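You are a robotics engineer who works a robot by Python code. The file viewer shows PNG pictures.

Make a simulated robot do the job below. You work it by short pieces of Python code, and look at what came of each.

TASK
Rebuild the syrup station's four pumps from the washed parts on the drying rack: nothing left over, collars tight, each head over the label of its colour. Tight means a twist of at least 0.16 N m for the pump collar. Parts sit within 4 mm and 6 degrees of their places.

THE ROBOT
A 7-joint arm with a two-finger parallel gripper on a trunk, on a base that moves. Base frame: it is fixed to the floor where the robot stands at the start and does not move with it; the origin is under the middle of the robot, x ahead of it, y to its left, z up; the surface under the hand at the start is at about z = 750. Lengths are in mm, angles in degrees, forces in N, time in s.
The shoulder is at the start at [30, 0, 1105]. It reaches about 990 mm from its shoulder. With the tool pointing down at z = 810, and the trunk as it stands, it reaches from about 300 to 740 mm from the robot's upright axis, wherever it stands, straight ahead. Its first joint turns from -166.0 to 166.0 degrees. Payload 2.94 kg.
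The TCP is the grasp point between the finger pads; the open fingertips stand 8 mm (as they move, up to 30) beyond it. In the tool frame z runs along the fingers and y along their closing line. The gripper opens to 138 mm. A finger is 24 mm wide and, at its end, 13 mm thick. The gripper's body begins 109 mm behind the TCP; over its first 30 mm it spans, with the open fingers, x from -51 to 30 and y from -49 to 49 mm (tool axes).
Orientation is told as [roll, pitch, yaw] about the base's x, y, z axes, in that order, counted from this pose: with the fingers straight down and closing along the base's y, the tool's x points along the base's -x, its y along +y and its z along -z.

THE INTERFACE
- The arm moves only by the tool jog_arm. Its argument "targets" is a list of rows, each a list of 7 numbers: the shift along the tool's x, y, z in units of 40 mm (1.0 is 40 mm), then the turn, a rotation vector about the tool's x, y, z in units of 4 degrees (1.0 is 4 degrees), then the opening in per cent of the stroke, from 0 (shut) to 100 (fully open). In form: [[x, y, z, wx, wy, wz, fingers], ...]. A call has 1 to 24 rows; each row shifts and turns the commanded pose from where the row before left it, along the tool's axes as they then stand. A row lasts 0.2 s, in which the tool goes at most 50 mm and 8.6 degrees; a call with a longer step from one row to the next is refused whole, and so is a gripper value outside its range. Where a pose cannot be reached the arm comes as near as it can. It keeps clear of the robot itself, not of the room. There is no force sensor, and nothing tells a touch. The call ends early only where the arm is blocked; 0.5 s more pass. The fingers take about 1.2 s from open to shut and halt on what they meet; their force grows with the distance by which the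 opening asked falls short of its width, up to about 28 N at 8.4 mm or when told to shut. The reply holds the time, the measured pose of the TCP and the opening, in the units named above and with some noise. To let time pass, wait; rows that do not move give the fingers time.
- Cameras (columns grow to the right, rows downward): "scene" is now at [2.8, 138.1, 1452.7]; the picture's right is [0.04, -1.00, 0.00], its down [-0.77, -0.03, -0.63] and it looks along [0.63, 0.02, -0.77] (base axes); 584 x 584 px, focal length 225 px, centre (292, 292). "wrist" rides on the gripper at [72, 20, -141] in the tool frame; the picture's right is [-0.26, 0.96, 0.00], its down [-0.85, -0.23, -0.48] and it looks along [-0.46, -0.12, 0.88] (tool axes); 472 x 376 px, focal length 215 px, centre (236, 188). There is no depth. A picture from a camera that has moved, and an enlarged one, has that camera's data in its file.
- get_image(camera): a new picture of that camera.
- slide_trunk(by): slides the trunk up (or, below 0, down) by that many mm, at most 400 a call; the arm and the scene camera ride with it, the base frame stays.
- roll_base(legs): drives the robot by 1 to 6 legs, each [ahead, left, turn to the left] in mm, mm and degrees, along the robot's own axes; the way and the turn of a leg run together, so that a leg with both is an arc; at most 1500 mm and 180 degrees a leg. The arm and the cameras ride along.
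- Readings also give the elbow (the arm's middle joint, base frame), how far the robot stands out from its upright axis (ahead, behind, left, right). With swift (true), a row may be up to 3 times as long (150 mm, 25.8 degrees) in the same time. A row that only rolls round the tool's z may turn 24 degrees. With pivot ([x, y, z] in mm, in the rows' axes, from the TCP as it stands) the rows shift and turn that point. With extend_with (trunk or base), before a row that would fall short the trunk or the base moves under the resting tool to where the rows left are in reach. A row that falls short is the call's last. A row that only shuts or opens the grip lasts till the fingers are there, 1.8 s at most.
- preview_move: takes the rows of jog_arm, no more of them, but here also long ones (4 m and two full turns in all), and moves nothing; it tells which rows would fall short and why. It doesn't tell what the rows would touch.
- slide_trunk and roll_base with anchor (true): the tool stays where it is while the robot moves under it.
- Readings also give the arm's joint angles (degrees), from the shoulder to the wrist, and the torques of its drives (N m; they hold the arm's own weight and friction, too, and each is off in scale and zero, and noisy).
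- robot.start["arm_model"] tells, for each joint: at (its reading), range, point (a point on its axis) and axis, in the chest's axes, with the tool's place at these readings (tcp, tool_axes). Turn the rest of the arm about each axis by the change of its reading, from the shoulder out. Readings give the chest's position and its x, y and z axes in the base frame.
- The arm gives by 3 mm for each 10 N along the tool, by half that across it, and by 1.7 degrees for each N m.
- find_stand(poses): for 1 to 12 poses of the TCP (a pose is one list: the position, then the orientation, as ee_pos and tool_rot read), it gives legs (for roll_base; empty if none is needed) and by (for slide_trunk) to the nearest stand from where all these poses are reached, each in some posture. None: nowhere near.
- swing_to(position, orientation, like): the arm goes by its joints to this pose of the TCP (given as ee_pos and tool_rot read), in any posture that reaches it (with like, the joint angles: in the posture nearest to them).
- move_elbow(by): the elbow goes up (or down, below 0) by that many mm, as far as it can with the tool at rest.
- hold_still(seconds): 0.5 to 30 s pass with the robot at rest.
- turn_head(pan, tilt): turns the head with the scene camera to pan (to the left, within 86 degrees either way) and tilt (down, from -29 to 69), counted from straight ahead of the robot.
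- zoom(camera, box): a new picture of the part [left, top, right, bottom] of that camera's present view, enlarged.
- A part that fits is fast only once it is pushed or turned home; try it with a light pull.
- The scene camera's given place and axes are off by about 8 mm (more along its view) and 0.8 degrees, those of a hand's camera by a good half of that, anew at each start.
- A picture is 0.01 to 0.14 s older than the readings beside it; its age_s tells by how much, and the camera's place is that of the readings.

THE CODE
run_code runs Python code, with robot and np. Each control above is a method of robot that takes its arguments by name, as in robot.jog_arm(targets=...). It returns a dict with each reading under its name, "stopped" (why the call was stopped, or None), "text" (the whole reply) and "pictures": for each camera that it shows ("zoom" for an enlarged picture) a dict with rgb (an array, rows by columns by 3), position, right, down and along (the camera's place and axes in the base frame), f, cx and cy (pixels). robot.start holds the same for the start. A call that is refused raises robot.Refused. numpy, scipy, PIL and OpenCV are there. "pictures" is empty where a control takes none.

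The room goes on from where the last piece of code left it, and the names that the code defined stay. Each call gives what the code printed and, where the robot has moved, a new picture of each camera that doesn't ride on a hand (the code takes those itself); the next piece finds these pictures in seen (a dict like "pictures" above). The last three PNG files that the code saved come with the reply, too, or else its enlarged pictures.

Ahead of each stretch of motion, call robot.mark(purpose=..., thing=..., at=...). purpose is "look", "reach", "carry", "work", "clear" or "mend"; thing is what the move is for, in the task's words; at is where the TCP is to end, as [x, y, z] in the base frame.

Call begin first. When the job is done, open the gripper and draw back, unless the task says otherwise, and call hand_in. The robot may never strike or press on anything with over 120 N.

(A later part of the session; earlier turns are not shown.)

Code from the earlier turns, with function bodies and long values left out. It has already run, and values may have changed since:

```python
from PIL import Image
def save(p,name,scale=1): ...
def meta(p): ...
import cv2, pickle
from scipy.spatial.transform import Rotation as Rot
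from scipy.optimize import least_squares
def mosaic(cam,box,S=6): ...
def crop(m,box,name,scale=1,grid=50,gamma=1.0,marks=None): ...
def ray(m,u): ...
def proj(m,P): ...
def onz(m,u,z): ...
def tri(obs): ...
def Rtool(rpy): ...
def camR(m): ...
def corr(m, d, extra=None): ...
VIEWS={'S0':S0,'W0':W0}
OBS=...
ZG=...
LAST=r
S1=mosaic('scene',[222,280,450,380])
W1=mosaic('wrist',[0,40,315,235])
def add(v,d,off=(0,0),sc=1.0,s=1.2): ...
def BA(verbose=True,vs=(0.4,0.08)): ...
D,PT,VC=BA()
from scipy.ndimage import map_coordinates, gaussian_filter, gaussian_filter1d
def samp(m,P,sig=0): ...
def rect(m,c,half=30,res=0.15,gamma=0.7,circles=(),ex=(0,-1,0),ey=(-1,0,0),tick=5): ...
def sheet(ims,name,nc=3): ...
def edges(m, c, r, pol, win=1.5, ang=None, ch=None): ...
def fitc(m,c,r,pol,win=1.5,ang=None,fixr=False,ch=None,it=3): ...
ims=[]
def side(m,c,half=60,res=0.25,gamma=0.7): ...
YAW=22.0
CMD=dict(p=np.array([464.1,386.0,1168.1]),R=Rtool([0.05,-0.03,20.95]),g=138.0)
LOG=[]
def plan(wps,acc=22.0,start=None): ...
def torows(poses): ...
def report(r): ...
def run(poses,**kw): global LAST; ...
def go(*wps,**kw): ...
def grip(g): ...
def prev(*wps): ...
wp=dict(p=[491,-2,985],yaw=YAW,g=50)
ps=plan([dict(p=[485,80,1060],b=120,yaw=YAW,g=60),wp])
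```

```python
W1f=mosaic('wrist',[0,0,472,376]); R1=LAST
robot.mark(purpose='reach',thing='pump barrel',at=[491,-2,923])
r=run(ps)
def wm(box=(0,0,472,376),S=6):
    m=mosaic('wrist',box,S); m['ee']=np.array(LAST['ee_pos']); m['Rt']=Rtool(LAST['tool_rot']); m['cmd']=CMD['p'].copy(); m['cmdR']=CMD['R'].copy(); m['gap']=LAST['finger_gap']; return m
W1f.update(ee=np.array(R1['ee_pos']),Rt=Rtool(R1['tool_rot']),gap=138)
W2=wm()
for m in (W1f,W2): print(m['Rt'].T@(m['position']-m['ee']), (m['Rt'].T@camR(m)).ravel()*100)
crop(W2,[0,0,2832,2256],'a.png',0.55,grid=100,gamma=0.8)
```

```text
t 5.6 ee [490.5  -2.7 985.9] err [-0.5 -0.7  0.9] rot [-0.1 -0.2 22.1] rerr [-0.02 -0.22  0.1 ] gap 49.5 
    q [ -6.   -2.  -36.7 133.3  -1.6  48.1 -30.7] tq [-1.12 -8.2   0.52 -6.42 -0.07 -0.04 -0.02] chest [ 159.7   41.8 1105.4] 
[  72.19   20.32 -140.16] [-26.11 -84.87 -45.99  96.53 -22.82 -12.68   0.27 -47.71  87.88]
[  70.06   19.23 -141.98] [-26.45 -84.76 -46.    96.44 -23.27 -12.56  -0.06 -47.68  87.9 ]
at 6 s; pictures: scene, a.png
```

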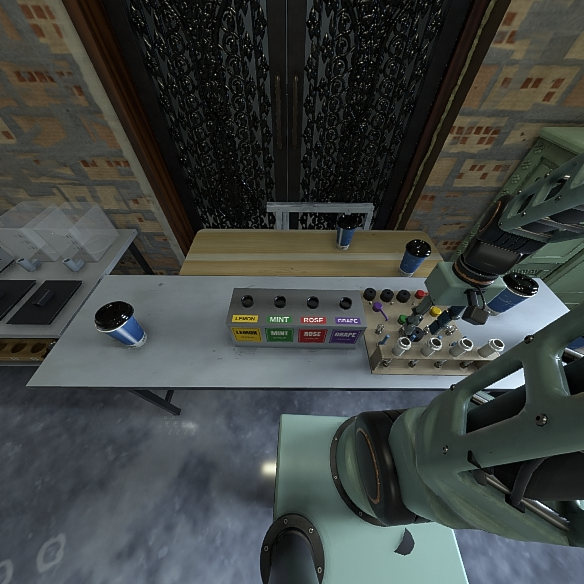

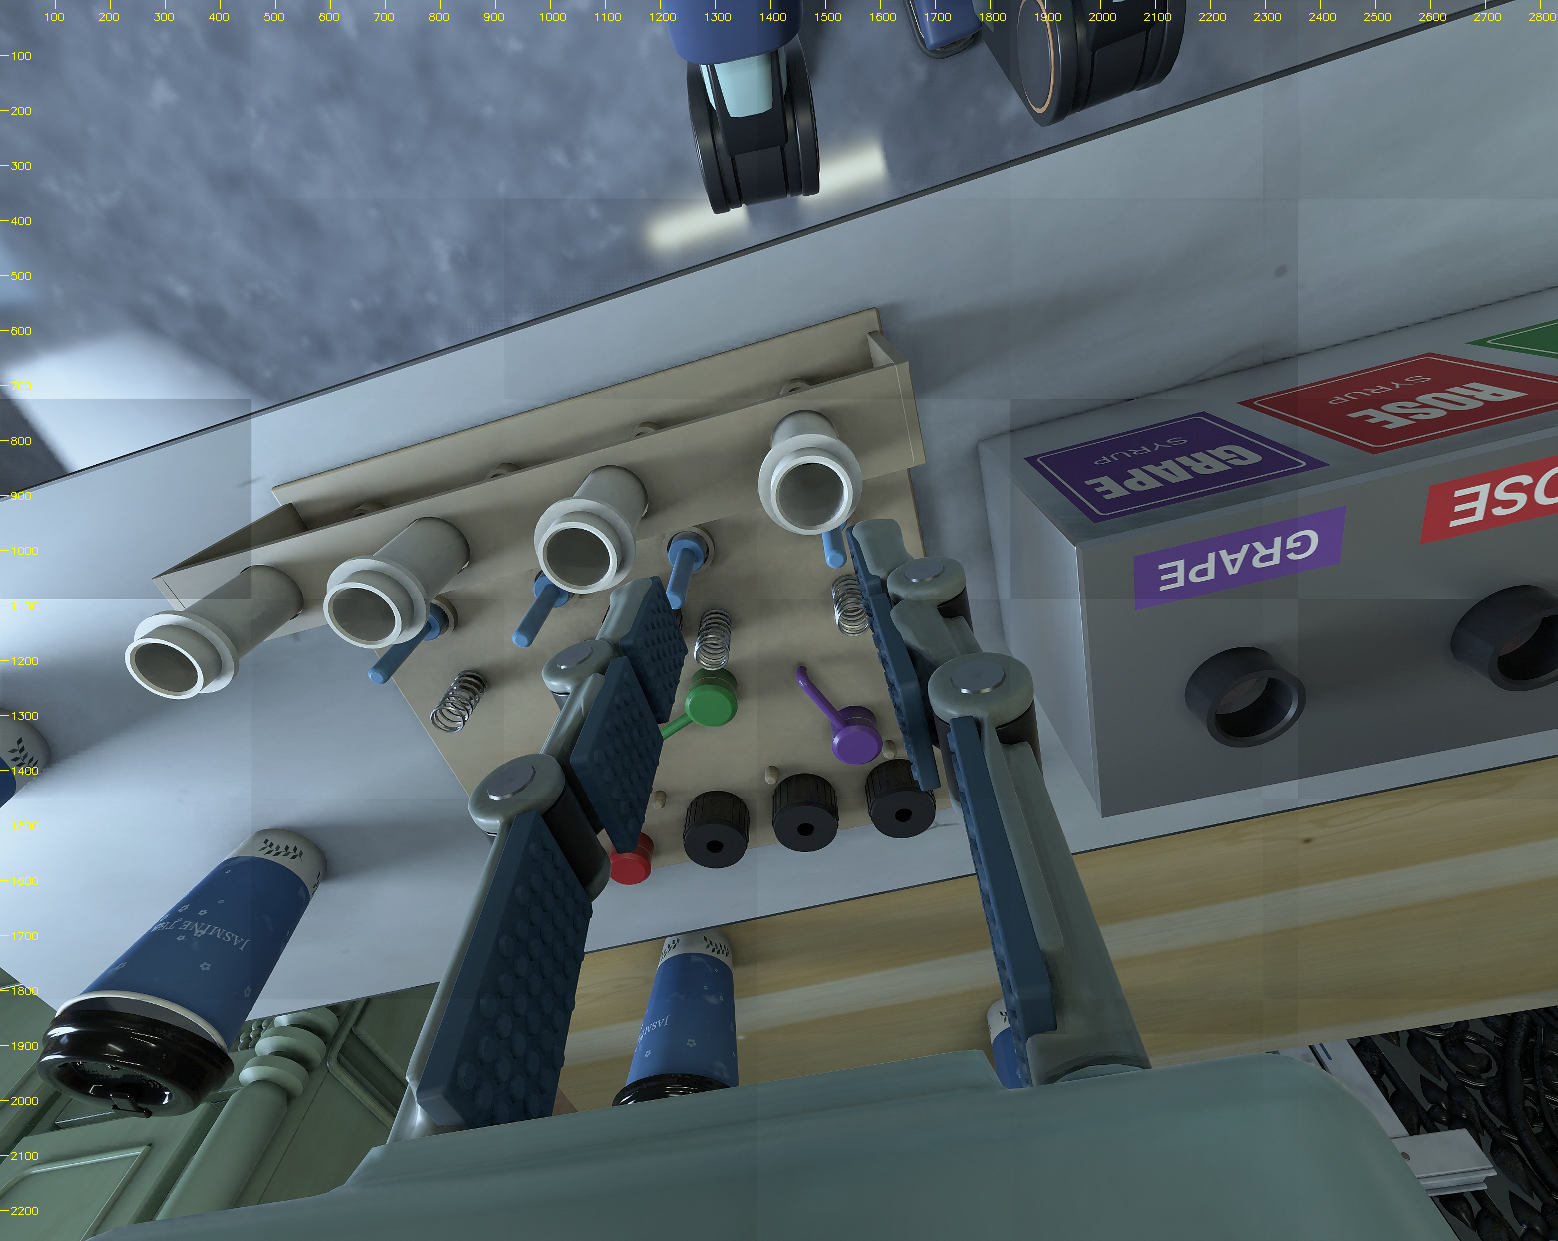

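```python
print(W2['position'],CMD['p']+CMD['R']@[72,20,-141])
S2=mosaic('scene',[222,255,520,380]); print(meta(S2)['position'],S1['position'])
VIEWS['S2']=S2;VIEWS['W2']=W2
VC['S2']=corr(S2,D['scene']);VC['W2']=corr(W2,D['wrist'])
def inimg(m,P,mar=5):
    u=np.atleast_2d(proj(m,P)); h,w_=m['rgb'].shape[:2]
    return bool(np.all((u[:,0]>mar)&(u[:,0]<w_-mar)&(u[:,1]>mar)&(u[:,1]<h-mar)))
def fitline(m,A,B,win=2.5):
    d=(B-A)/np.linalg.norm(B-A); n=np.array([-d[1],d[0],0]); f=np.linspace(0.1,0.9,40); t=np.arange(-win-.5,win+.5,0.04)
    P=(A+(B-A)*f[:,None])[:,None,:]+n*t[None,:,None]
    I=samp(m,P).astype(float); g=np.linalg.norm(gaussian_filter1d(I,4,axis=1,order=1),axis=2); g[:,:12]=0;g[:,-12:]=0
    o=t[g.argmax(1)]
    s=least_squares(lambda x:x[0]+(x[1]-x[0])*f-o,[np.median(o)]*2,loss='cauchy',f_scale=0.15)
    return A+n*s.x[0],B+n*s.x[1],float(np.mean(np.abs(s.fun)<0.25))
def fitquad(m,Q,win=2.5):
    Q=np.array(Q,float)
    for it in range(2):
        Ls=[fitline(m,Q[i],Q[(i+1)%4],win if it==0 else 0.8) for i in range(4)]
        for i in range(4):
            a,b,_=Ls[i-1];c,d,_=Ls[i]; t=np.linalg.solve(np.stack([(b-a)[:2],-(d-c)[:2]],1),(c-a)[:2]); Q[i]=a+(b-a)*t[0]
    return Q,min(l[2] for l in Ls)
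CIR={'b':(13.4,-1),'n':(17.9,0),'c':(5.8,1),'h':(12.9,0),'p':(2.9,-1)}
def autoobs(v,names=None,show=None,win=2.5,qmin=0.6):
    m=VC[v]; out={}; ims=[]
    for k in (names or list(PT)):
        if k[0] in CIR and len(k)==2:
            r0,pol=CIR[k[0]]
            if not inimg(m,PT[k]+np.array([[r0,0,0],[-r0,0,0],[0,r0,0],[0,-r0,0]])): continue
            c,rr,q=fitc(m,PT[k],r0,pol,win=min(win,r0*0.6))
            ok=q>qmin and abs(rr-r0)<0.7
            print(v,k,'d',c-PT[k],'r %.2f q %.2f'%(rr,q),'' if ok else 'REJ')
            if ok: out[k]=proj(m,c)
            im=rect(m,c,22,0.2,circles=[(c,rr)],tick=10); cv2.putText(im,v+k+('' if ok else ' REJ'),(40,210),0,0.5,(0,255,0),1); ims.append(im)
        elif k in('L1','M1','R1','G1'):
            ks=[k[0]+j for j in '1234']; Q=np.array([PT[j] for j in ks])
            if not inimg(m,Q): continue
            Q2,q=fitquad(m,Q,win); print(v,k,'d',(Q2-Q).mean(0),'q %.2f'%q)
            if q>qmin:
                for j,P in zip(ks,Q2): out[j]=proj(m,P)
    if show and ims: sheet(ims,show,7)
    return out,ims
def setobs(v,out,s=0.6):
    global OBS
    OBS=[o for o in OBS if not(o[0]==v and o[1] in out)]+[(v,k,tuple(u),s) for k,u in out.items()]
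PT['p4']=PT['p3']*2-PT['p2']; ZG['p'].append('p4')
A={};allims=[]
for v in VIEWS:
    A[v],ims=autoobs(v); allims+=ims
sheet(allims[:49],'a.png',7); sheet(allims[49:],'b.png',7)
```

```text
[ 417.8  -11.2 1127.6] [ 416.75  -10.43 1126.  ]
[ 113.   172.  1453.1] [ 112.7  172.  1452.7]
S0 G1 d [0.19 0.3  0.  ] q 1.00
S0 L1 d [ 0.13  0.08 -0.  ] q 1.00
S0 M1 d [0.26 0.25 0.  ] q 0.85
S0 R1 d [0.16 0.36 0.  ] q 0.88
S0 b1 d [ 0.14 -0.73  0.  ] r 13.44 q 0.89 
S0 b2 d [-0.28 -0.32  0.  ] r 13.42 q 0.91 
S0 b3 d [ 0.28 -0.06  0.  ] r 13.42 q 0.93 
S0 b4 d [ 0.09 -0.03  0.  ] r 13.42 q 0.94 
S0 c1 d [-0.01 -0.14  0.  ] r 5.84 q 0.93 
S0 c2 d [-0.04 -0.24  0.  ] r 5.89 q 0.90 
S0 c3 d [ 0.13 -0.15  0.  ] r 5.84 q 0.84 
S0 c4 d [0.28 0.25 0.  ] r 5.83 q 0.99 
S0 hG d [ 0.63 -1.05  0.  ] r 13.08 q 0.72 
S0 hP d [ 1.09 -0.88  0.  ] r 13.12 q 0.53 REJ
S0 hR d [ 1.96 -1.45  0.  ] r 13.20 q 0.68 
S0 hY d [ 2.46 -1.65  0.  ] r 13.23 q 0.63 
S0 nG d [-1.07 -0.27  0.  ] r 17.88 q 0.89 
S0 nP d [-0.59 -0.17  0.  ] r 17.90 q 0.95 
S0 nR d [-0.33 -0.25  0.  ] r 17.90 q 0.95 
S0 nY d [ 0.18 -0.94  0.  ] r 17.84 q 0.92 
S0 p1 d [ 0.12 -0.33  0.  ] r 3.79 q 0.70 REJ
S0 p2 d [ 0.22 -0.24  0.  ] r 3.77 q 0.59 REJ
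S0 p3 d [-0.81 -0.07  0.  ] r 4.30 q 0.43 REJ
S0 p4 d [ 0.66 -0.79  0.  ] r 2.34 q 0.50 REJ
W0 G1 d [ 0.06 -0.16 -0.  ] q 1.00
W0 L1 d [ 0.03 -0.07 -0.  ] q 1.00
W0 M1 d [ 0.11 -0.09 -0.  ] q 1.00
W0 R1 d [ 0.05 -0.02  0.  ] q 1.00
W0 b1 d [ 0.57 -1.08  0.  ] r 13.40 q 0.95 
W0 b2 d [ 0.15 -0.74  0.  ] r 13.43 q 0.83 
W0 b3 d [ 0.67 -0.47  0.  ] r 13.45 q 0.97 
W0 b4 d [ 0.37 -0.34  0.  ] r 13.49 q 0.97 
W0 c1 d [0.22 0.05 0.  ] r 5.90 q 1.00 
W0 c2 d [ 0.16 -0.15  0.  ] r 5.91 q 0.99 
W0 c3 d [ 0.34 -0.12  0.  ] r 5.90 q 0.99 
W0 c4 d [ 0.29 -0.05  0.  ] r 5.92 q 1.00 
W0 hG d [ 0.76 -0.8   0.  ] r 12.78 q 0.62 
W0 hP d [ 1.76 -1.22  0.  ] r 13.55 q 0.61 
W0 hR d [ 2.81 -1.17  0.  ] r 12.93 q 0.63 
W0 hY d [ 3.08 -1.19  0.  ] r 13.02 q 0.62 
W0 nG d [-0.02 -0.18  0.  ] r 17.88 q 0.90 
W0 nP d [ 0.36 -0.12  0.  ] r 17.90 q 0.94 
W0 nR d [ 0.65 -0.19  0.  ] r 17.90 q 0.93 
W0 nY d [ 1.23 -0.85  0.  ] r 17.87 q 0.93 
W0 p1 d [ 0.4  -0.67  0.  ] r 3.78 q 0.57 REJ
W0 p2 d [ 0.64 -0.4   0.  ] r 3.56 q 0.68 
W0 p3 d [-0.02  0.53  0.  ] r 3.79 q 0.46 REJ
W0 p4 d [-0.78  0.52  0.  ] r 2.43 q 0.45 REJ
S1 G1 d [ 0.03 -0.07 -0.  ] q 1.00
S1 L1 d [-0.03  0.29 -0.  ] q 1.00
S1 M1 d [0.06 0.15 0.  ] q 1.00
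S1 R1 d [-0.01  0.14  0.  ] q 1.00
S1 b1 d [ 0.09 -1.25  0.  ] r 13.46 q 0.91 
S1 b2 d [-0.22 -0.41  0.  ] r 12.90 q 0.45 REJ
S1 c1 d [ 0.47 -0.31  0.  ] r 5.89 q 0.93 
S1 c2 d [ 0.47 -0.55  0.  ] r 5.88 q 0.96 
S1 c3 d [ 0.6  -0.55  0.  ] r 5.90 q 0.96 
S1 c4 d [ 0.29 -0.21  0.  ] r 5.89 q 1.00 
S1 hG d [ 0.93 -1.33  0.  ] r 13.03 q 0.62 
S1 hP d [ 1.58 -1.02  0.  ] r 13.14 q 0.67 
S1 hR d [0.29 0.39 0.  ] r 15.17 q 0.47 REJ
S1 hY d [ 3.12 -1.9   0.  ] r 13.08 q 0.70 
S1 nG d [-0.6  -0.04  0.  ] r 17.93 q 0.93 
S1 nP d [-0.18 -0.38  0.  ] r 17.95 q 0.95 
S1 nR d [ 0.13 -0.22  0.  ] r 17.93 q 0.94 
S1 nY d [ 0.55 -0.51  0.  ] r 17.92 q 0.94 
S1 p1 d [ 0.35 -0.67  0.  ] r 3.80 q 0.69 REJ
S1 p2 d [ 0.29 -0.64  0.  ] r 3.73 q 0.82 REJ
S1 p3 d [0.22 0.73 0.  ] r 2.87 q 0.39 REJ
W1 G1 d [0.05 0.   0.  ] q 1.00
W1 L1 d [ 0.02 -0.12 -0.  ] q 1.00
W1 M1 d [ 0.07 -0.08 -0.  ] q 1.00
W1 R1 d [0.02 0.06 0.  ] q 1.00
W1 b1 d [ 0.8  -0.45  0.  ] r 13.39 q 0.97 
W1 c1 d [0.04 0.39 0.  ] r 5.90 q 1.00 
W1 c2 d [0.04 0.2  0.  ] r 5.90 q 0.99 
W1 c3 d [0.16 0.28 0.  ] r 5.90 q 0.99 
W1 c4 d [0.28 0.2  0.  ] r 5.90 q 1.00 
W1 hG d [ 0.91 -0.6   0.  ] r 12.92 q 0.79 
W1 hP d [1.31 0.05 0.  ] r 12.71 q 0.77 
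W1 hR d [ 2.54 -0.73  0.  ] r 13.02 q 0.65 
W1 hY d [ 2.79 -0.85  0.  ] r 13.00 q 0.69 
W1 nG d [-1.19  1.1   0.  ] r 19.04 q 0.45 REJ
W1 nP d [0.5  0.79 0.  ] r 17.91 q 0.93 
W1 nR d [0.79 0.66 0.  ] r 17.89 q 0.94 
W1 nY d [ 0.68 -1.29  0.  ] r 18.90 q 0.40 REJ
W1 p1 d [ 0.49 -0.05  0.  ] r 3.40 q 0.65 
W1 p2 d [0.58 0.15 0.  ] r 3.33 q 0.74 
W1 p3 d [0.8  0.02 0.  ] r 3.30 q 0.88 
S2 G1 d [ 0.15 -0.03 -0.  ] q 1.00
S2 L1 d [ 0.08  0.31 -0.  ] q 1.00
S2 M1 d [0.15 0.15 0.  ] q 1.00
S2 R1 d [0.12 0.14 0.  ] q 1.00
S2 b1 d [ 0.17 -1.25  0.  ] r 13.45 q 0.93 
S2 b2 d [-0.24 -0.93  0.  ] r 13.45 q 0.94 
S2 b3 d [ 0.31 -0.76  0.  ] r 13.45 q 0.98 
S2 b4 d [ 0.1 -0.8  0. ] r 13.48 q 0.96 
S2 c1 d [ 0.56 -0.29  0.  ] r 5.87 q 0.98 
S2 c2 d [ 0.59 -0.57  0.  ] r 5.88 q 0.97 
S2 c3 d [ 0.68 -0.59  0.  ] r 5.89 q 0.98 
S2 c4 d [ 0.37 -0.21  0.  ] r 5.88 q 0.99 
S2 hG d [ 0.87 -0.12  0.  ] r 13.89 q 0.38 REJ
S2 hP d [ 1.85 -1.15  0.  ] r 13.29 q 0.55 REJ
S2 hR d [ 0.13 -0.05  0.  ] r 15.62 q 0.53 REJ
S2 hY d [ 3.05 -2.05  0.  ] r 13.17 q 0.72 
S2 nG d [-0.49 -0.04  0.  ] r 17.92 q 0.93 
S2 nP d [-0.05 -0.35  0.  ] r 17.94 q 0.94 
S2 nR d [ 0.21 -0.22  0.  ] r 17.94 q 0.93 
S2 nY d [ 0.69 -0.5   0.  ] r 17.91 q 0.94 
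S2 p1 d [ 0.29 -0.72  0.  ] r 3.83 q 0.63 REJ
S2 p2 d [ 0.43 -0.6   0.  ] r 3.77 q 0.68 REJ
S2 p3 d [ 0.53 -0.78  0.  ] r 3.57 q 0.81 
S2 p4 d [ 0.67 -1.04  0.  ] r 3.41 q 0.72 
W2 G1 d [-0.29 -1.42 -0.  ] q 0.35
W2 b1 d [0.7  1.42 0.  ] r 13.28 q 0.33 REJ
W2 b2 d [ 1.49 -0.52  0.  ] r 14.00 q 0.40 REJ
W2 b3 d [0.28 2.65 0.  ] r 13.36 q 0.33 REJ
W2 b4 d [0.35 0.35 0.  ] r 13.81 q 0.32 REJ
W2 c1 d [0.04 0.84 0.  ] r 6.31 q 0.40 REJ
W2 c2 d [-0.66 -1.3   0.  ] r 5.86 q 0.34 REJ
W2 c3 d [-0.23 -0.5   0.  ] r 6.32 q 0.40 REJ
W2 c4 d [ 0.77 -2.49  0.  ] r 5.93 q 0.41 REJ
W2 hG d [-0.29  1.84  0.  ] r 12.86 q 0.28 REJ
W2 hP d [-0.59  2.    0.  ] r 12.27 q 0.37 REJ
W2 hR d [ 0.33 -0.09  0.  ] r 11.79 q 0.30 REJ
W2 hY d [0.17 0.32 0.  ] r 14.61 q 0.39 REJ
W2 nP d [-2.1   1.42  0.  ] r 17.77 q 0.28 REJ
W2 nR d [-1.34 -1.31  0.  ] r 18.41 q 0.28 REJ
W2 p1 d [-1.64 -0.35  0.  ] r 3.00 q 0.44 REJ
W2 p2 d [0.86 1.14 0.  ] r 2.51 q 0.47 REJ
W2 p3 d [-1.33 -0.62  0.  ] r 2.73 q 0.36 REJ
W2 p4 d [-0.68 -0.57  0.  ] r 3.14 q 0.40 REJ
at 6 s; pictures: a.png, b.png
```

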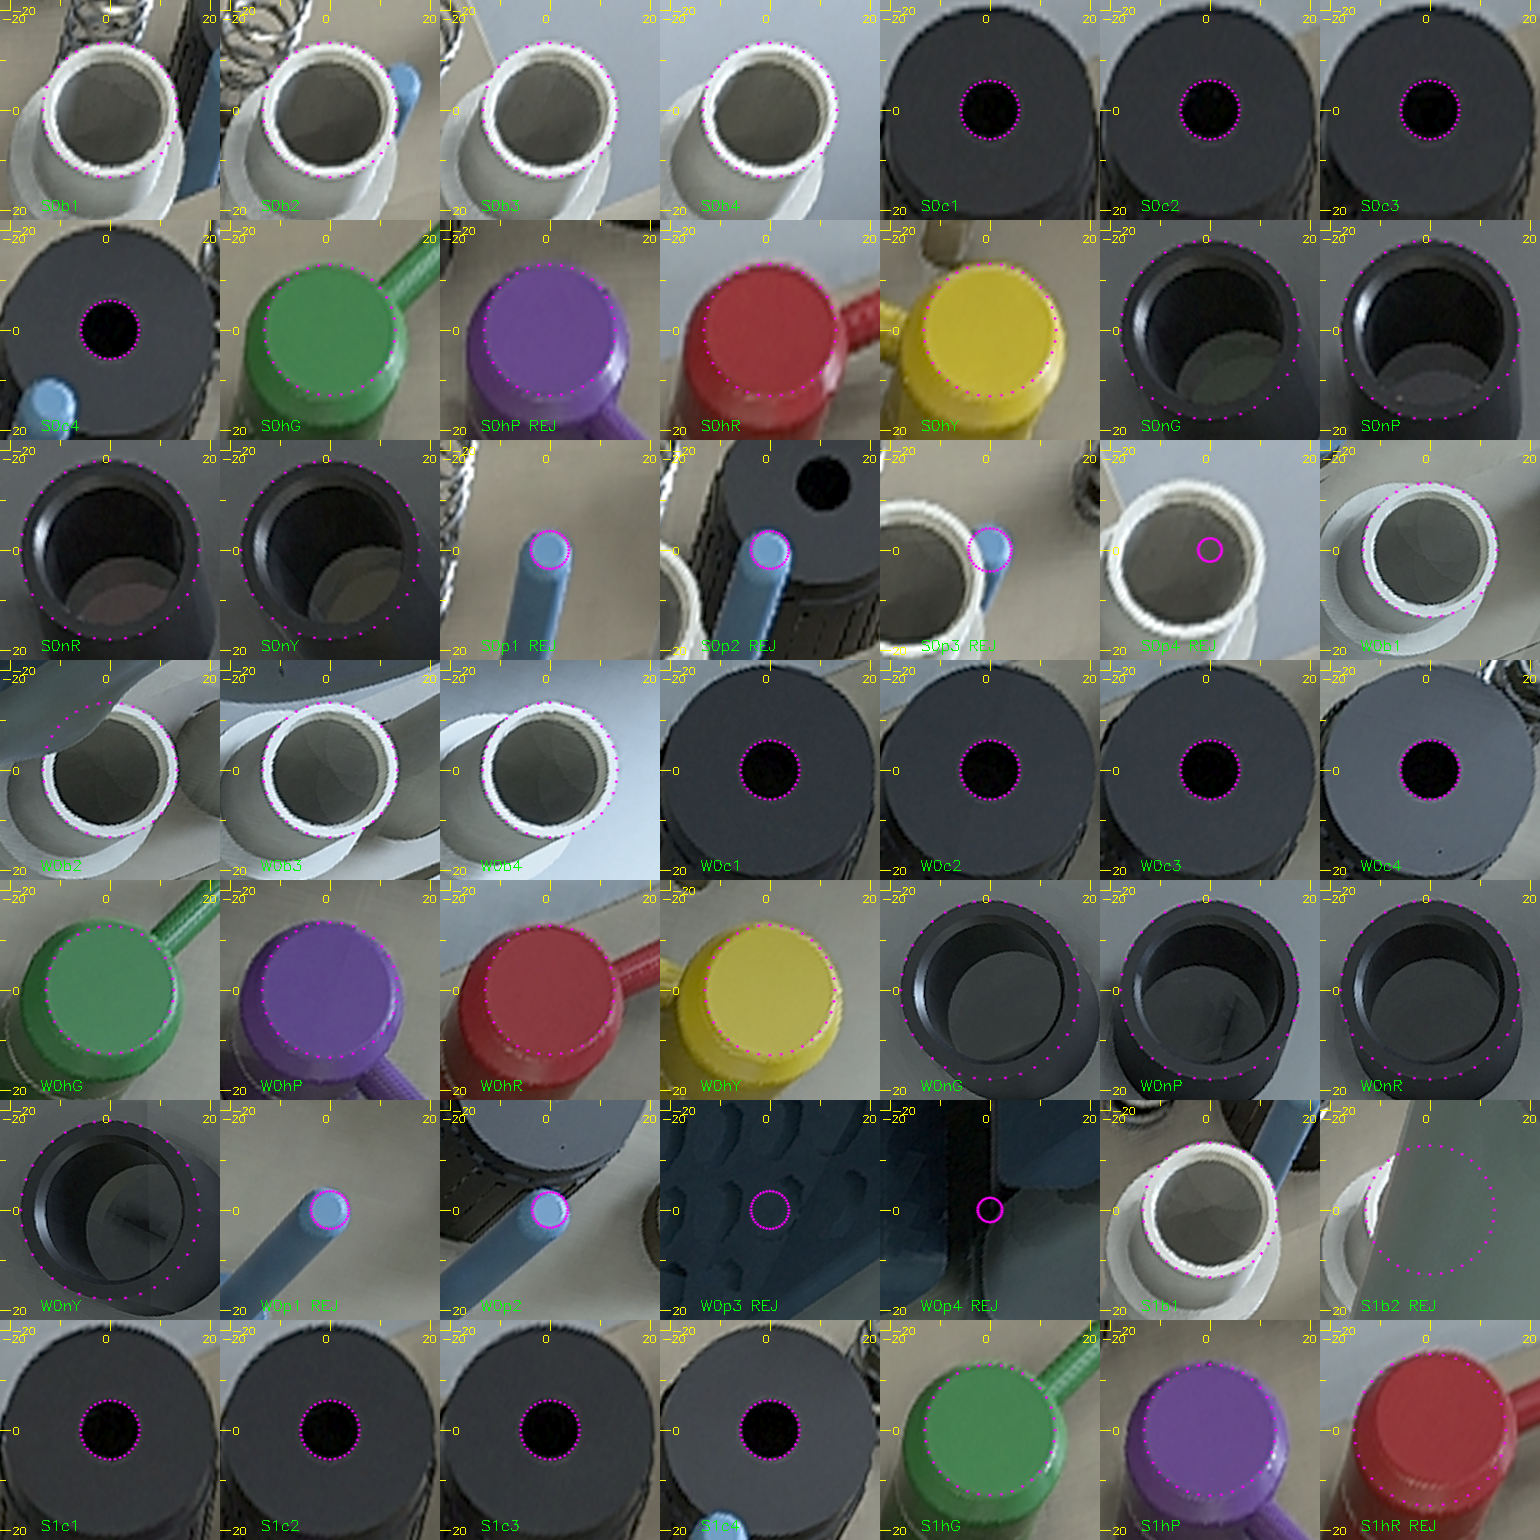

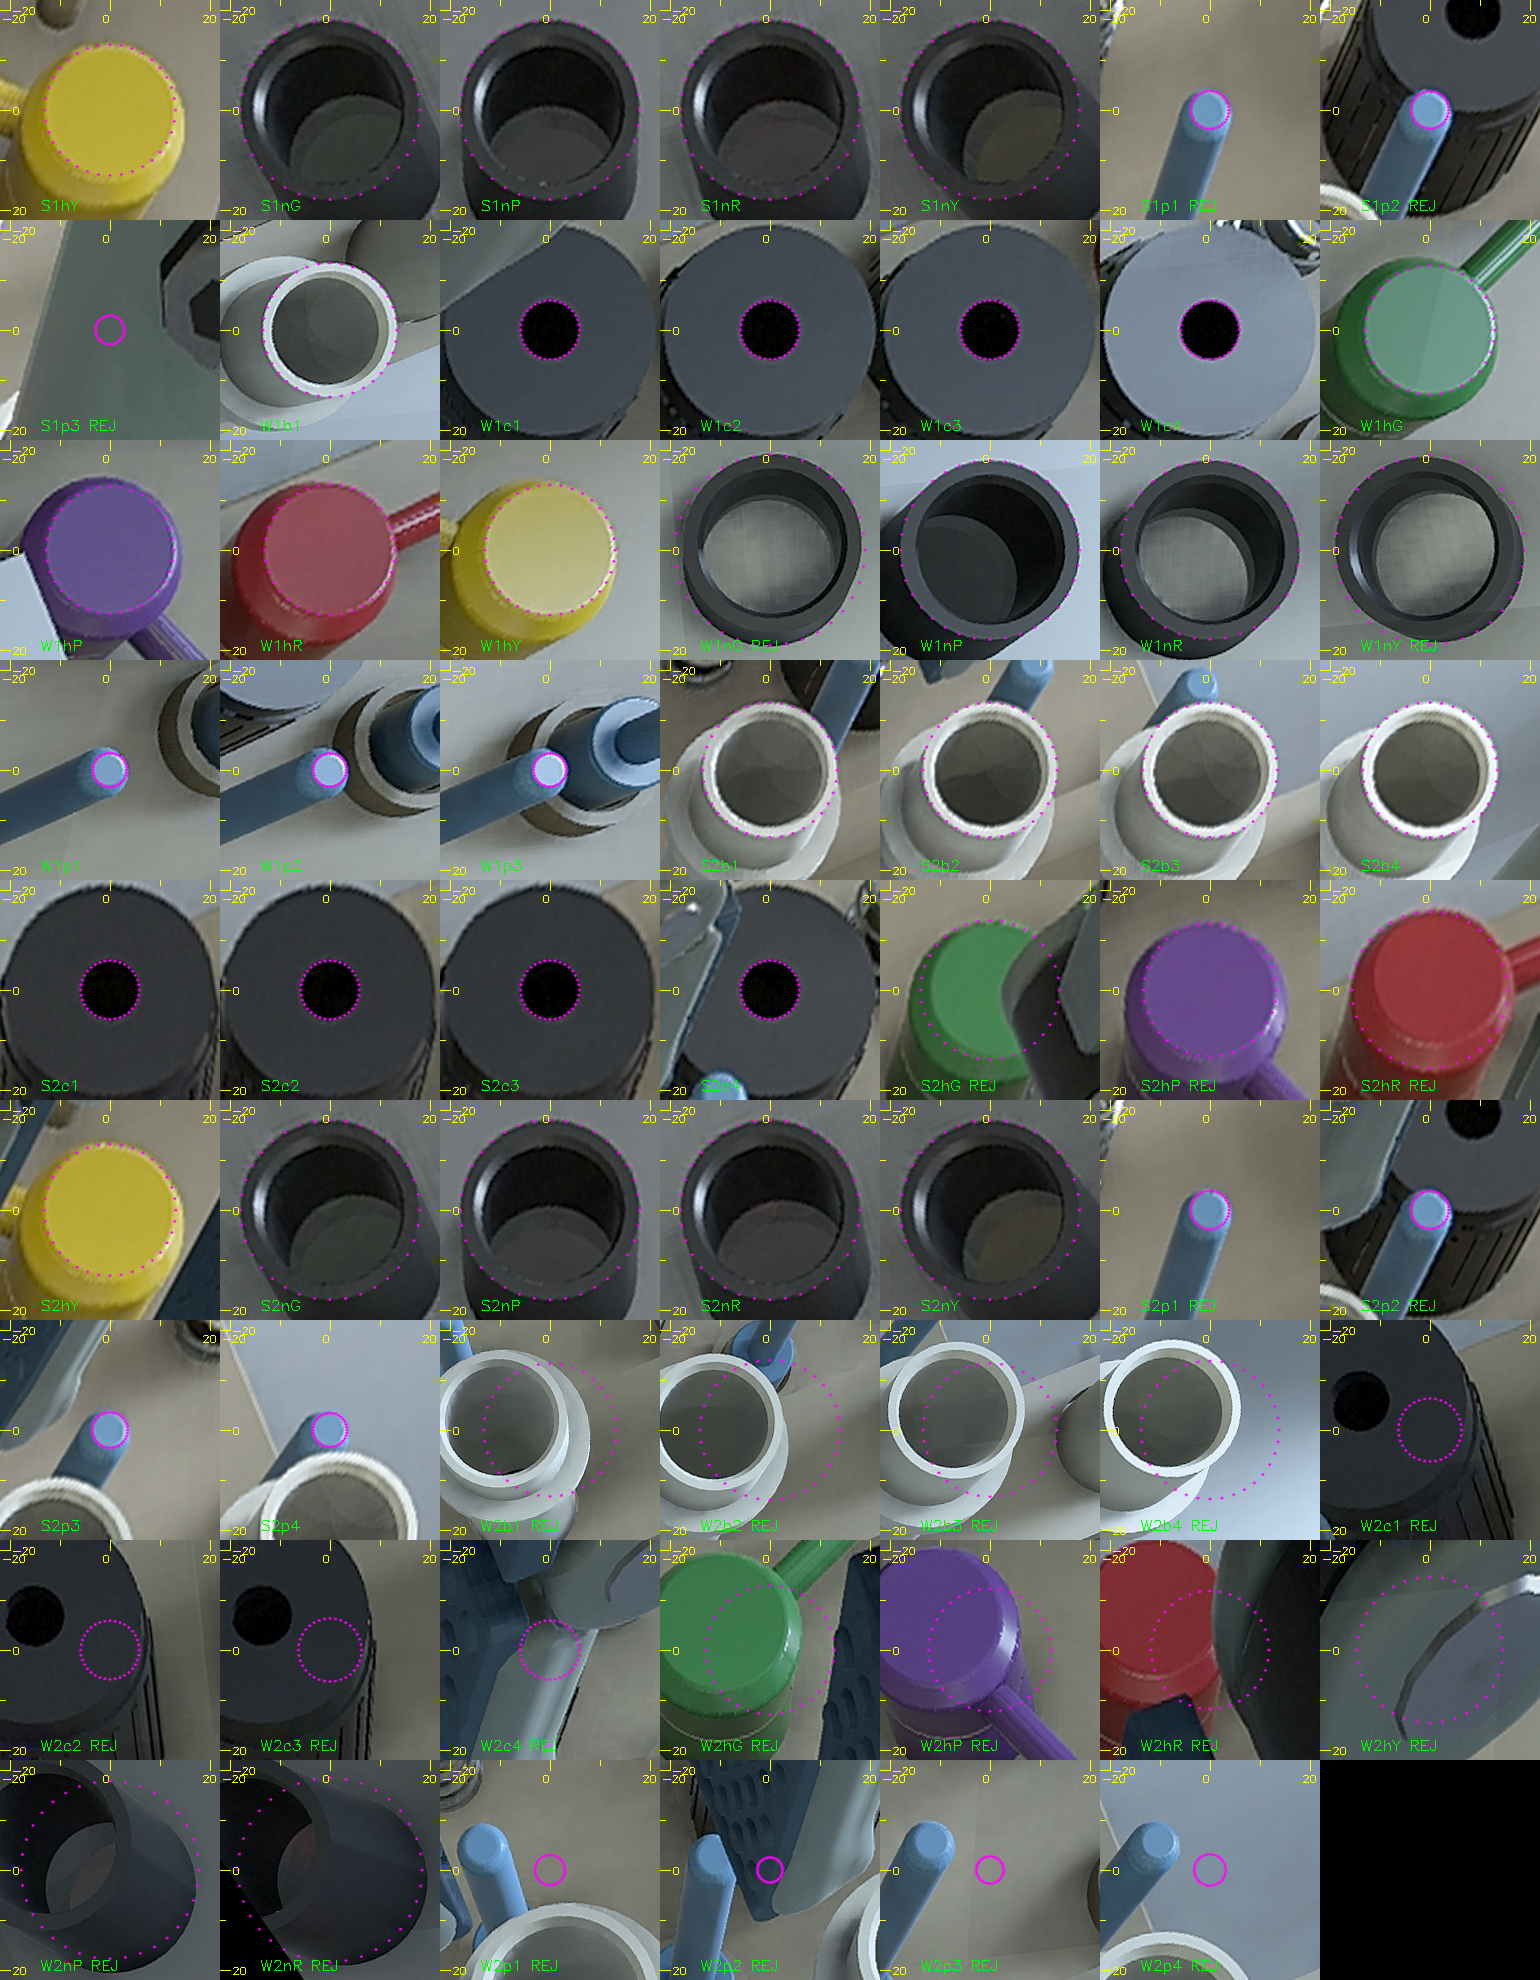

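```python
def usable(v,k):
    return not(k[0] in 'ph')
for v in ['S0','W0','S1','W1','S2']:
    setobs(v,{k:u for k,u in A[v].items() if k[0] not in 'ph'})
    setobs(v,{k:u for k,u in A[v].items() if k[0] in 'h'},1.5)
OBS=[o for o in OBS if not(o[1][0]=='h' and o[3]<1.4)]
OBS=[o for o in OBS if not(o[1][0]=='n' and o[3]>2)]
add('W2',{'b1':(811,493),'b2':(579,557),'b3':(363,614),'b4':(165,668),'c1':(904,815),'c2':(805,829),'c3':(715,846),'G1':(1342,565),'G2':(1134,610),'G3':(1134,557),'G4':(1346,507),'p1':(836,559),'p2':(674,601),'p3':(521,639),'p4':(378,675),'stFR':(1102,818),'stNR':(1080,547),'shNL':(909,362),'shFL':(925,462)},sc=0.55,s=3)
add('S2',{'p4':proj(VC['S2'],PT['p4']+[0.67,-1.04,0])})
def BA(verbose=True,vs=(0.5,0.1)):
    names=sorted({o[1] for o in OBS}); names=[n for n in names if sum(o[1]==n for o in OBS)>=2]
    P0=np.array([PT[n] if n in PT else tri([(VC[o[0]],o[2]) for o in OBS if o[1]==n])[0] for n in names]); ix={n:i for i,n in enumerate(names)}
    vn=list(VIEWS); nv=len(vn)
    ob={v:([ix[o[1]] for o in OBS if o[0]==v and o[1] in ix],np.array([o[2] for o in OBS if o[0]==v and o[1] in ix]),np.array([o[3] for o in OBS if o[0]==v and o[1] in ix])) for v in vn}
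    def un(x): return {'scene':x[:6],'wrist':x[6:12]},x[12:15],x[15:15+6*nv].reshape(-1,6),x[15+6*nv:].reshape(-1,3)
    def view(v,D,b,e):
        m=corr(VIEWS[v],D[VIEWS[v]['cam']],e)
        if v in('S0','W0'):
            Rz=Rot.from_euler('z',b[2],degrees=True).as_matrix()
            for k in('position','right','down','along'): m[k]=Rz@m[k]
            m['position']=m['position']+[b[0],b[1],0]
        return m
    def res(x):
        D,b,E,P=un(x); r=[b/np.array([10,10,1])]
        for i,v in enumerate(vn):
            m=view(v,D,b,E[i]); I,U,s=ob[v]
            if len(I): r.append(((proj(m,P[I])-U)/s[:,None]).ravel())
            r.append(E[i]/np.repeat(vs,3)/(0.5 if v[0]=='S' else 1))
        r.append(x[:6]/np.array([4,4,7,.5,.5,.5])); r.append(x[6:12]/np.array([2.5,2.5,4,.3,.3,.3]))
        for g in ZG.values():
            z=np.array([P[ix[n],2] for n in g if n in ix]); r.append((z-z.mean())/0.15)
        for fn in EXTRA: r.append(fn(D))
        return np.concatenate(r)
    s=least_squares(res,np.r_[D_['scene'],D_['wrist'],np.zeros(3+6*nv),P0.ravel()],loss='soft_l1',f_scale=2,x_scale='jac')
    D,b,E,P=un(s.x)
    cov=np.linalg.inv(s.jac.T@s.jac); sd=np.sqrt(np.diag(cov))
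    if verbose:
        print(D,b,np.sqrt(np.mean(s.fun**2)),'\n sd',sd[:15])
        for i,v in enumerate(vn): print(v,E[i])
    VC={v:view(v,D,b,E[i]) for i,v in enumerate(vn)}
    o=dict(PT); o.update({n:P[ix[n]] for n in names})
    return D,o,VC
EXTRA=[]; D_=D
D,PT,VC=BA(); D_=D
for k,v in PT.items(): print(k,v)
```

```text
{'scene': array([ 0.9 , -2.64, 16.14, -0.22,  0.35, -0.46]), 'wrist': array([-0.08, -1.36, -3.32, -0.12,  0.29,  0.04])} [2.12 2.17 0.02] 0.38183571942665223 
 sd [2.29 2.37 4.22 0.1  0.11 0.1  2.15 2.26 4.16 0.12 0.1  0.12 0.92 1.27 0.06]
S0 [-0.   -0.09 -0.03 -0.02  0.01 -0.02]
W0 [ 0.01  0.4  -0.39  0.05 -0.07 -0.  ]
S1 [-0.03  0.05  0.06  0.01 -0.    0.01]
W1 [ 0.13 -0.28  0.33  0.04  0.02 -0.05]
S2 [ 0.02  0.04 -0.03  0.01  0.    0.01]
W2 [-0.07 -0.09  0.06 -0.09  0.02  0.06]
G1 [492.86 196.55 902.5 ]
G2 [519.33 131.76 902.45]
G3 [499.01 123.52 902.48]
G4 [472.59 188.2  902.46]
L1 [384.06 463.07 902.48]
L2 [410.53 398.27 902.47]
L3 [390.16 389.97 902.44]
L4 [363.71 454.76 902.44]
M1 [420.32 374.22 902.47]
M2 [446.75 309.48 902.45]
M3 [426.45 301.19 902.47]
M4 [400.04 365.91 902.48]
R1 [456.56 285.38 902.46]
R2 [483.02 220.63 902.45]
R3 [462.72 212.38 902.47]
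R4 [436.32 277.03 902.47]
b1 [486.83   8.11 913.32]
b2 [517.31 -65.73 913.36]
b3 [ 547.85 -139.65  913.35]
b4 [ 578.43 -213.57  913.35]
c1 [733.78 109.3  788.46]
c2 [753.47  48.15 788.46]
c3 [775.63  -9.51 788.46]
c4 [623.87 -64.37 788.48]
hG [668.59 -20.76 782.71]
hP [687.94  71.59 782.7 ]
hR [812.93 -67.9  782.71]
hY [ 750.19 -124.03  782.71]
nG [474.31 358.48 918.04]
nP [546.87 180.77 918.04]
nR [510.57 269.63 918.05]
nY [438.02 447.35 918.04]
p1 [544.62  32.26 826.95]
p2 [575.19 -41.57 826.96]
p3 [ 605.54 -115.54  826.92]
rackFR [ 872.69 -143.04  757.31]
rackNL [442.18  40.83 757.3 ]
s1 [591.84  51.09 796.85]
shFL [488.3   56.7  852.08]
shNL [451.57  42.12 852.11]
stFL [470.91 516.51 902.46]
stFR [618.89 154.41 902.44]
stNL [351.01 467.5  902.45]
stNR [498.53 105.31 902.41]
p4 [ 636.1  -189.12  826.95]
at 6 s; pictures: none, as the robot has not moved
```

```python
CIR={'b':(13.0,-1),'n':(17.35,0),'c':(5.72,1),'h':(12.6,0),'p':(3.4,-1)}
import io,contextlib
for v in VIEWS:
    with contextlib.redirect_stdout(io.StringIO()) as f:
        A[v],ims=autoobs(v,[k for k in PT if k[0] not in 'hp'],win=1.3,qmin=0.75)
    if v=='W2': print(f.getvalue())
    setobs(v,A[v],0.5)
D,PT,VC=BA(); D_=D
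crop(W1f,[250,1100,1050,2150],'a.png',1.3,gamma=0.6)
crop(W1f,[1850,850,2750,1950],'b.png',1.3,gamma=0.6)
crop(W2,[800,880,1950,1650],'c.png',1.35,gamma=0.6)
```

```text
W2 G1 d [ 0.04  0.1  -0.  ] q 1.00
W2 b1 d [0.41 0.07 0.  ] r 13.10 q 0.73 REJ
W2 b2 d [ 0.52 -0.    0.  ] r 13.03 q 0.91 
W2 b3 d [ 0.72 -0.15  0.  ] r 13.02 q 0.97 
W2 b4 d [ 0.96 -0.41  0.  ] r 13.05 q 0.98 
W2 c1 d [0.25 0.1  0.  ] r 5.75 q 0.88 
W2 c2 d [0.45 0.16 0.  ] r 5.77 q 0.91 
W2 c3 d [0.66 0.17 0.  ] r 5.76 q 0.94 
W2 c4 d [-0.05  0.62  0.  ] r 4.94 q 0.37 REJ
W2 nP d [-0.    0.26  0.  ] r 17.44 q 0.95 

{'scene': array([ 0.84, -2.78, 16.48, -0.21,  0.34, -0.47]), 'wrist': array([-0.12, -1.4 , -3.3 , -0.14,  0.32,  0.06])} [2.19 2.26 0.03] 0.3827574470102957 
 sd [2.24 2.37 4.21 0.09 0.09 0.09 2.14 2.27 4.17 0.1  0.08 0.11 0.9  1.21 0.06]
S0 [-0.01 -0.1  -0.03 -0.01  0.01 -0.03]
W0 [ 0.04  0.42 -0.39  0.02 -0.07  0.02]
S1 [-0.03  0.05  0.05  0.01 -0.    0.01]
W1 [ 0.1  -0.36  0.47  0.02  0.01 -0.02]
S2 [ 0.02  0.05 -0.03  0.    0.    0.01]
W2 [-0.07 -0.05 -0.04 -0.04  0.03  0.02]
at 6 s; pictures: a.png, b.png, c.png
```

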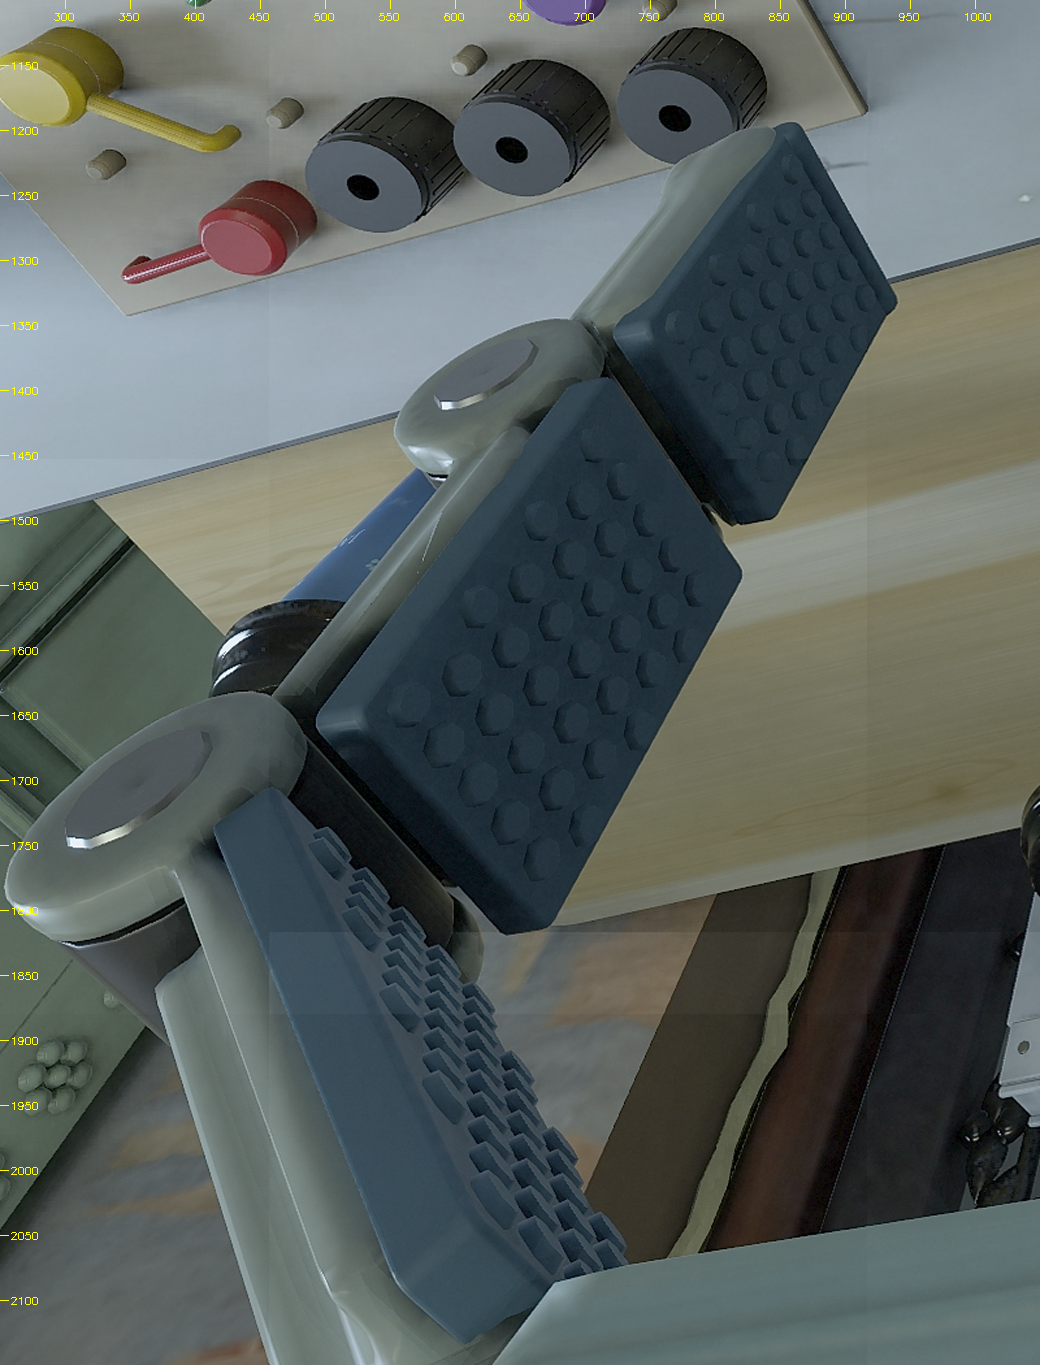

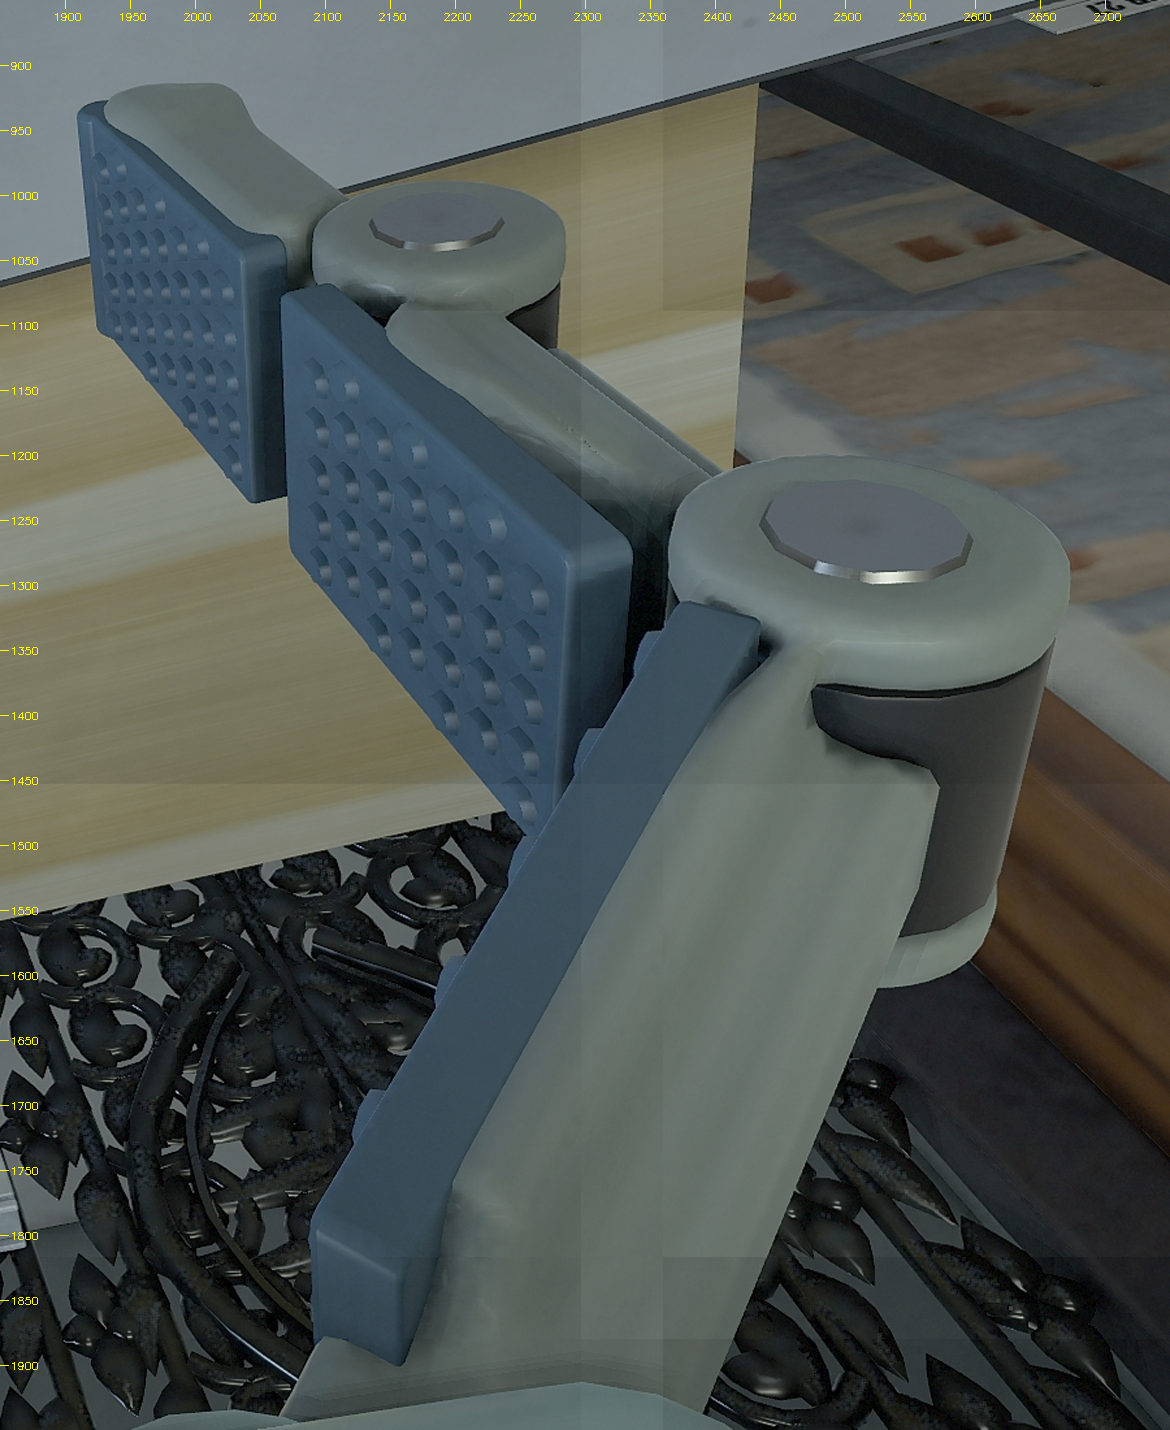

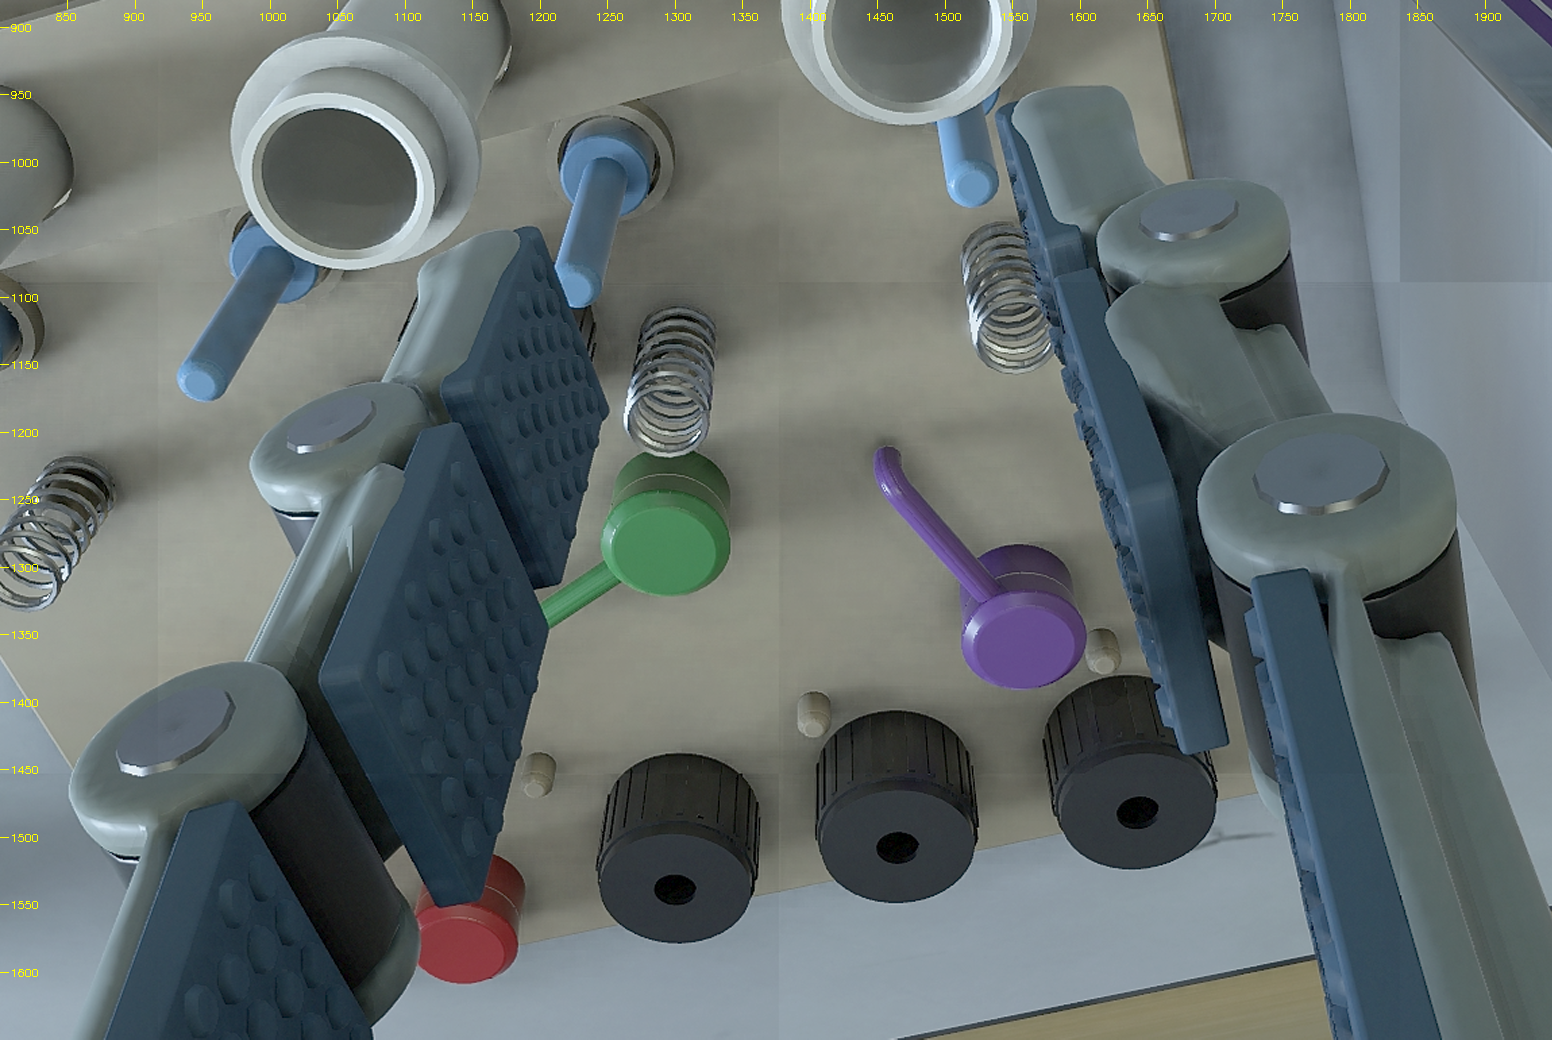

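```python
al=np.array([-0.4595,-0.1257,0.879]); al/=np.linalg.norm(al); ri=np.array([al[1],-al[0],0]); ri/=np.linalg.norm(ri); dn=np.cross(al,ri); print(ri,dn,al)
CT0=dict(position=np.array([72.0,19.7,-141.0]),right=ri,down=dn,along=al,f=1292.4,cx=1416,cy=1128,cam='wrist')
FO=[('cd',-1,0,(623.8,1384.6),1),('cp',-1,0,(356.2,1702.3),1),('cd',1,0,(2186.2,1018.5),1),('cp',1,0,(2516.2,1254.6),1),
('cd',-1,1,(1044.4,1191.1),1),('cp',-1,1,(929.6,1418.5),1),('cd',1,1,(1681.5,1036.3),1),('cp',1,1,(1779.3,1230.4),1),
('tn',-1,0,(862,1191),3),('tf',-1,0,(941.5,1333),3),('tn',1,0,(1908.5,931.5),3),('tf',1,0,(1924.6,1106),3),('tn',-1,1,(1196.3,1045.9),3),('tf',-1,1,(1252.6,1185.9),3),('tn',1,1,(1537,957.8),3)]
GP=[138,49.5]
def fres(d,x):
    m=corr(CT0,d); xd,yd,zd,xp,yp,zp,hw,yo,z0,z1=x; r=[]
    for k,sg,i,u,s in FO:
        zt=(z0,z1)[i]; h=GP[i]/2
        P={'cd':(xd,sg*(h+yd),zt+zd),'cp':(xp,sg*(h+yp),zt+zp),'tn':(hw,sg*(h+yo),zt),'tf':(-hw,sg*(h+yo),zt)}[k]
        r+=list((proj(m,P)-u)/s)
    return np.array(r+[(z0-8)/0.5,(hw-12)/0.7,yo/1.0])
x0=np.array([15,12,-35,15,12,-65,12,0,8,28.])
s=least_squares(lambda x:np.r_[fres(x[:6],x[6:]),(x[3:6]-D['wrist'][3:])/0.1,x[:3]/4],np.r_[D['wrist'],x0])
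print(s.x,'\n',s.fun,'\n',np.sqrt(np.diag(np.linalg.inv(s.jac.T@s.jac)))); print(corr(CT0,s.x[:6])['position'],corr(CT0,D['wrist'])['position'])
```

```text
[-0.26  0.96  0.  ] [-0.85 -0.23 -0.48] [-0.46 -0.13  0.88]
[  2.98  -8.53  -3.32  -0.14   0.34   0.06  13.04  13.99 -35.87  13.01  14.93 -75.98  12.26   0.15   7.98  29.27] 
 [-0.33 -0.55 -0.21 -0.11 -0.03 -0.74 -0.25  0.76  0.52  0.92  0.1   0.56  0.03  0.55  0.08 -1.29  0.06  0.15  0.03  0.16  0.41 -0.07  0.42 -0.28  0.58 -0.49
  0.04 -0.19 -0.31  0.19 -0.04  0.38  0.15  0.02  0.21  0.03  0.75 -2.13 -0.83] 
 [0.25 0.4  0.95 0.09 0.07 0.03 0.43 0.14 0.77 0.45 0.14 0.76 0.18 0.3  0.5  0.52]
[  79.97   24.97 -139.85] [  74.73   20.33 -143.24]
at 6 s; pictures: none, as the robot has not moved
```

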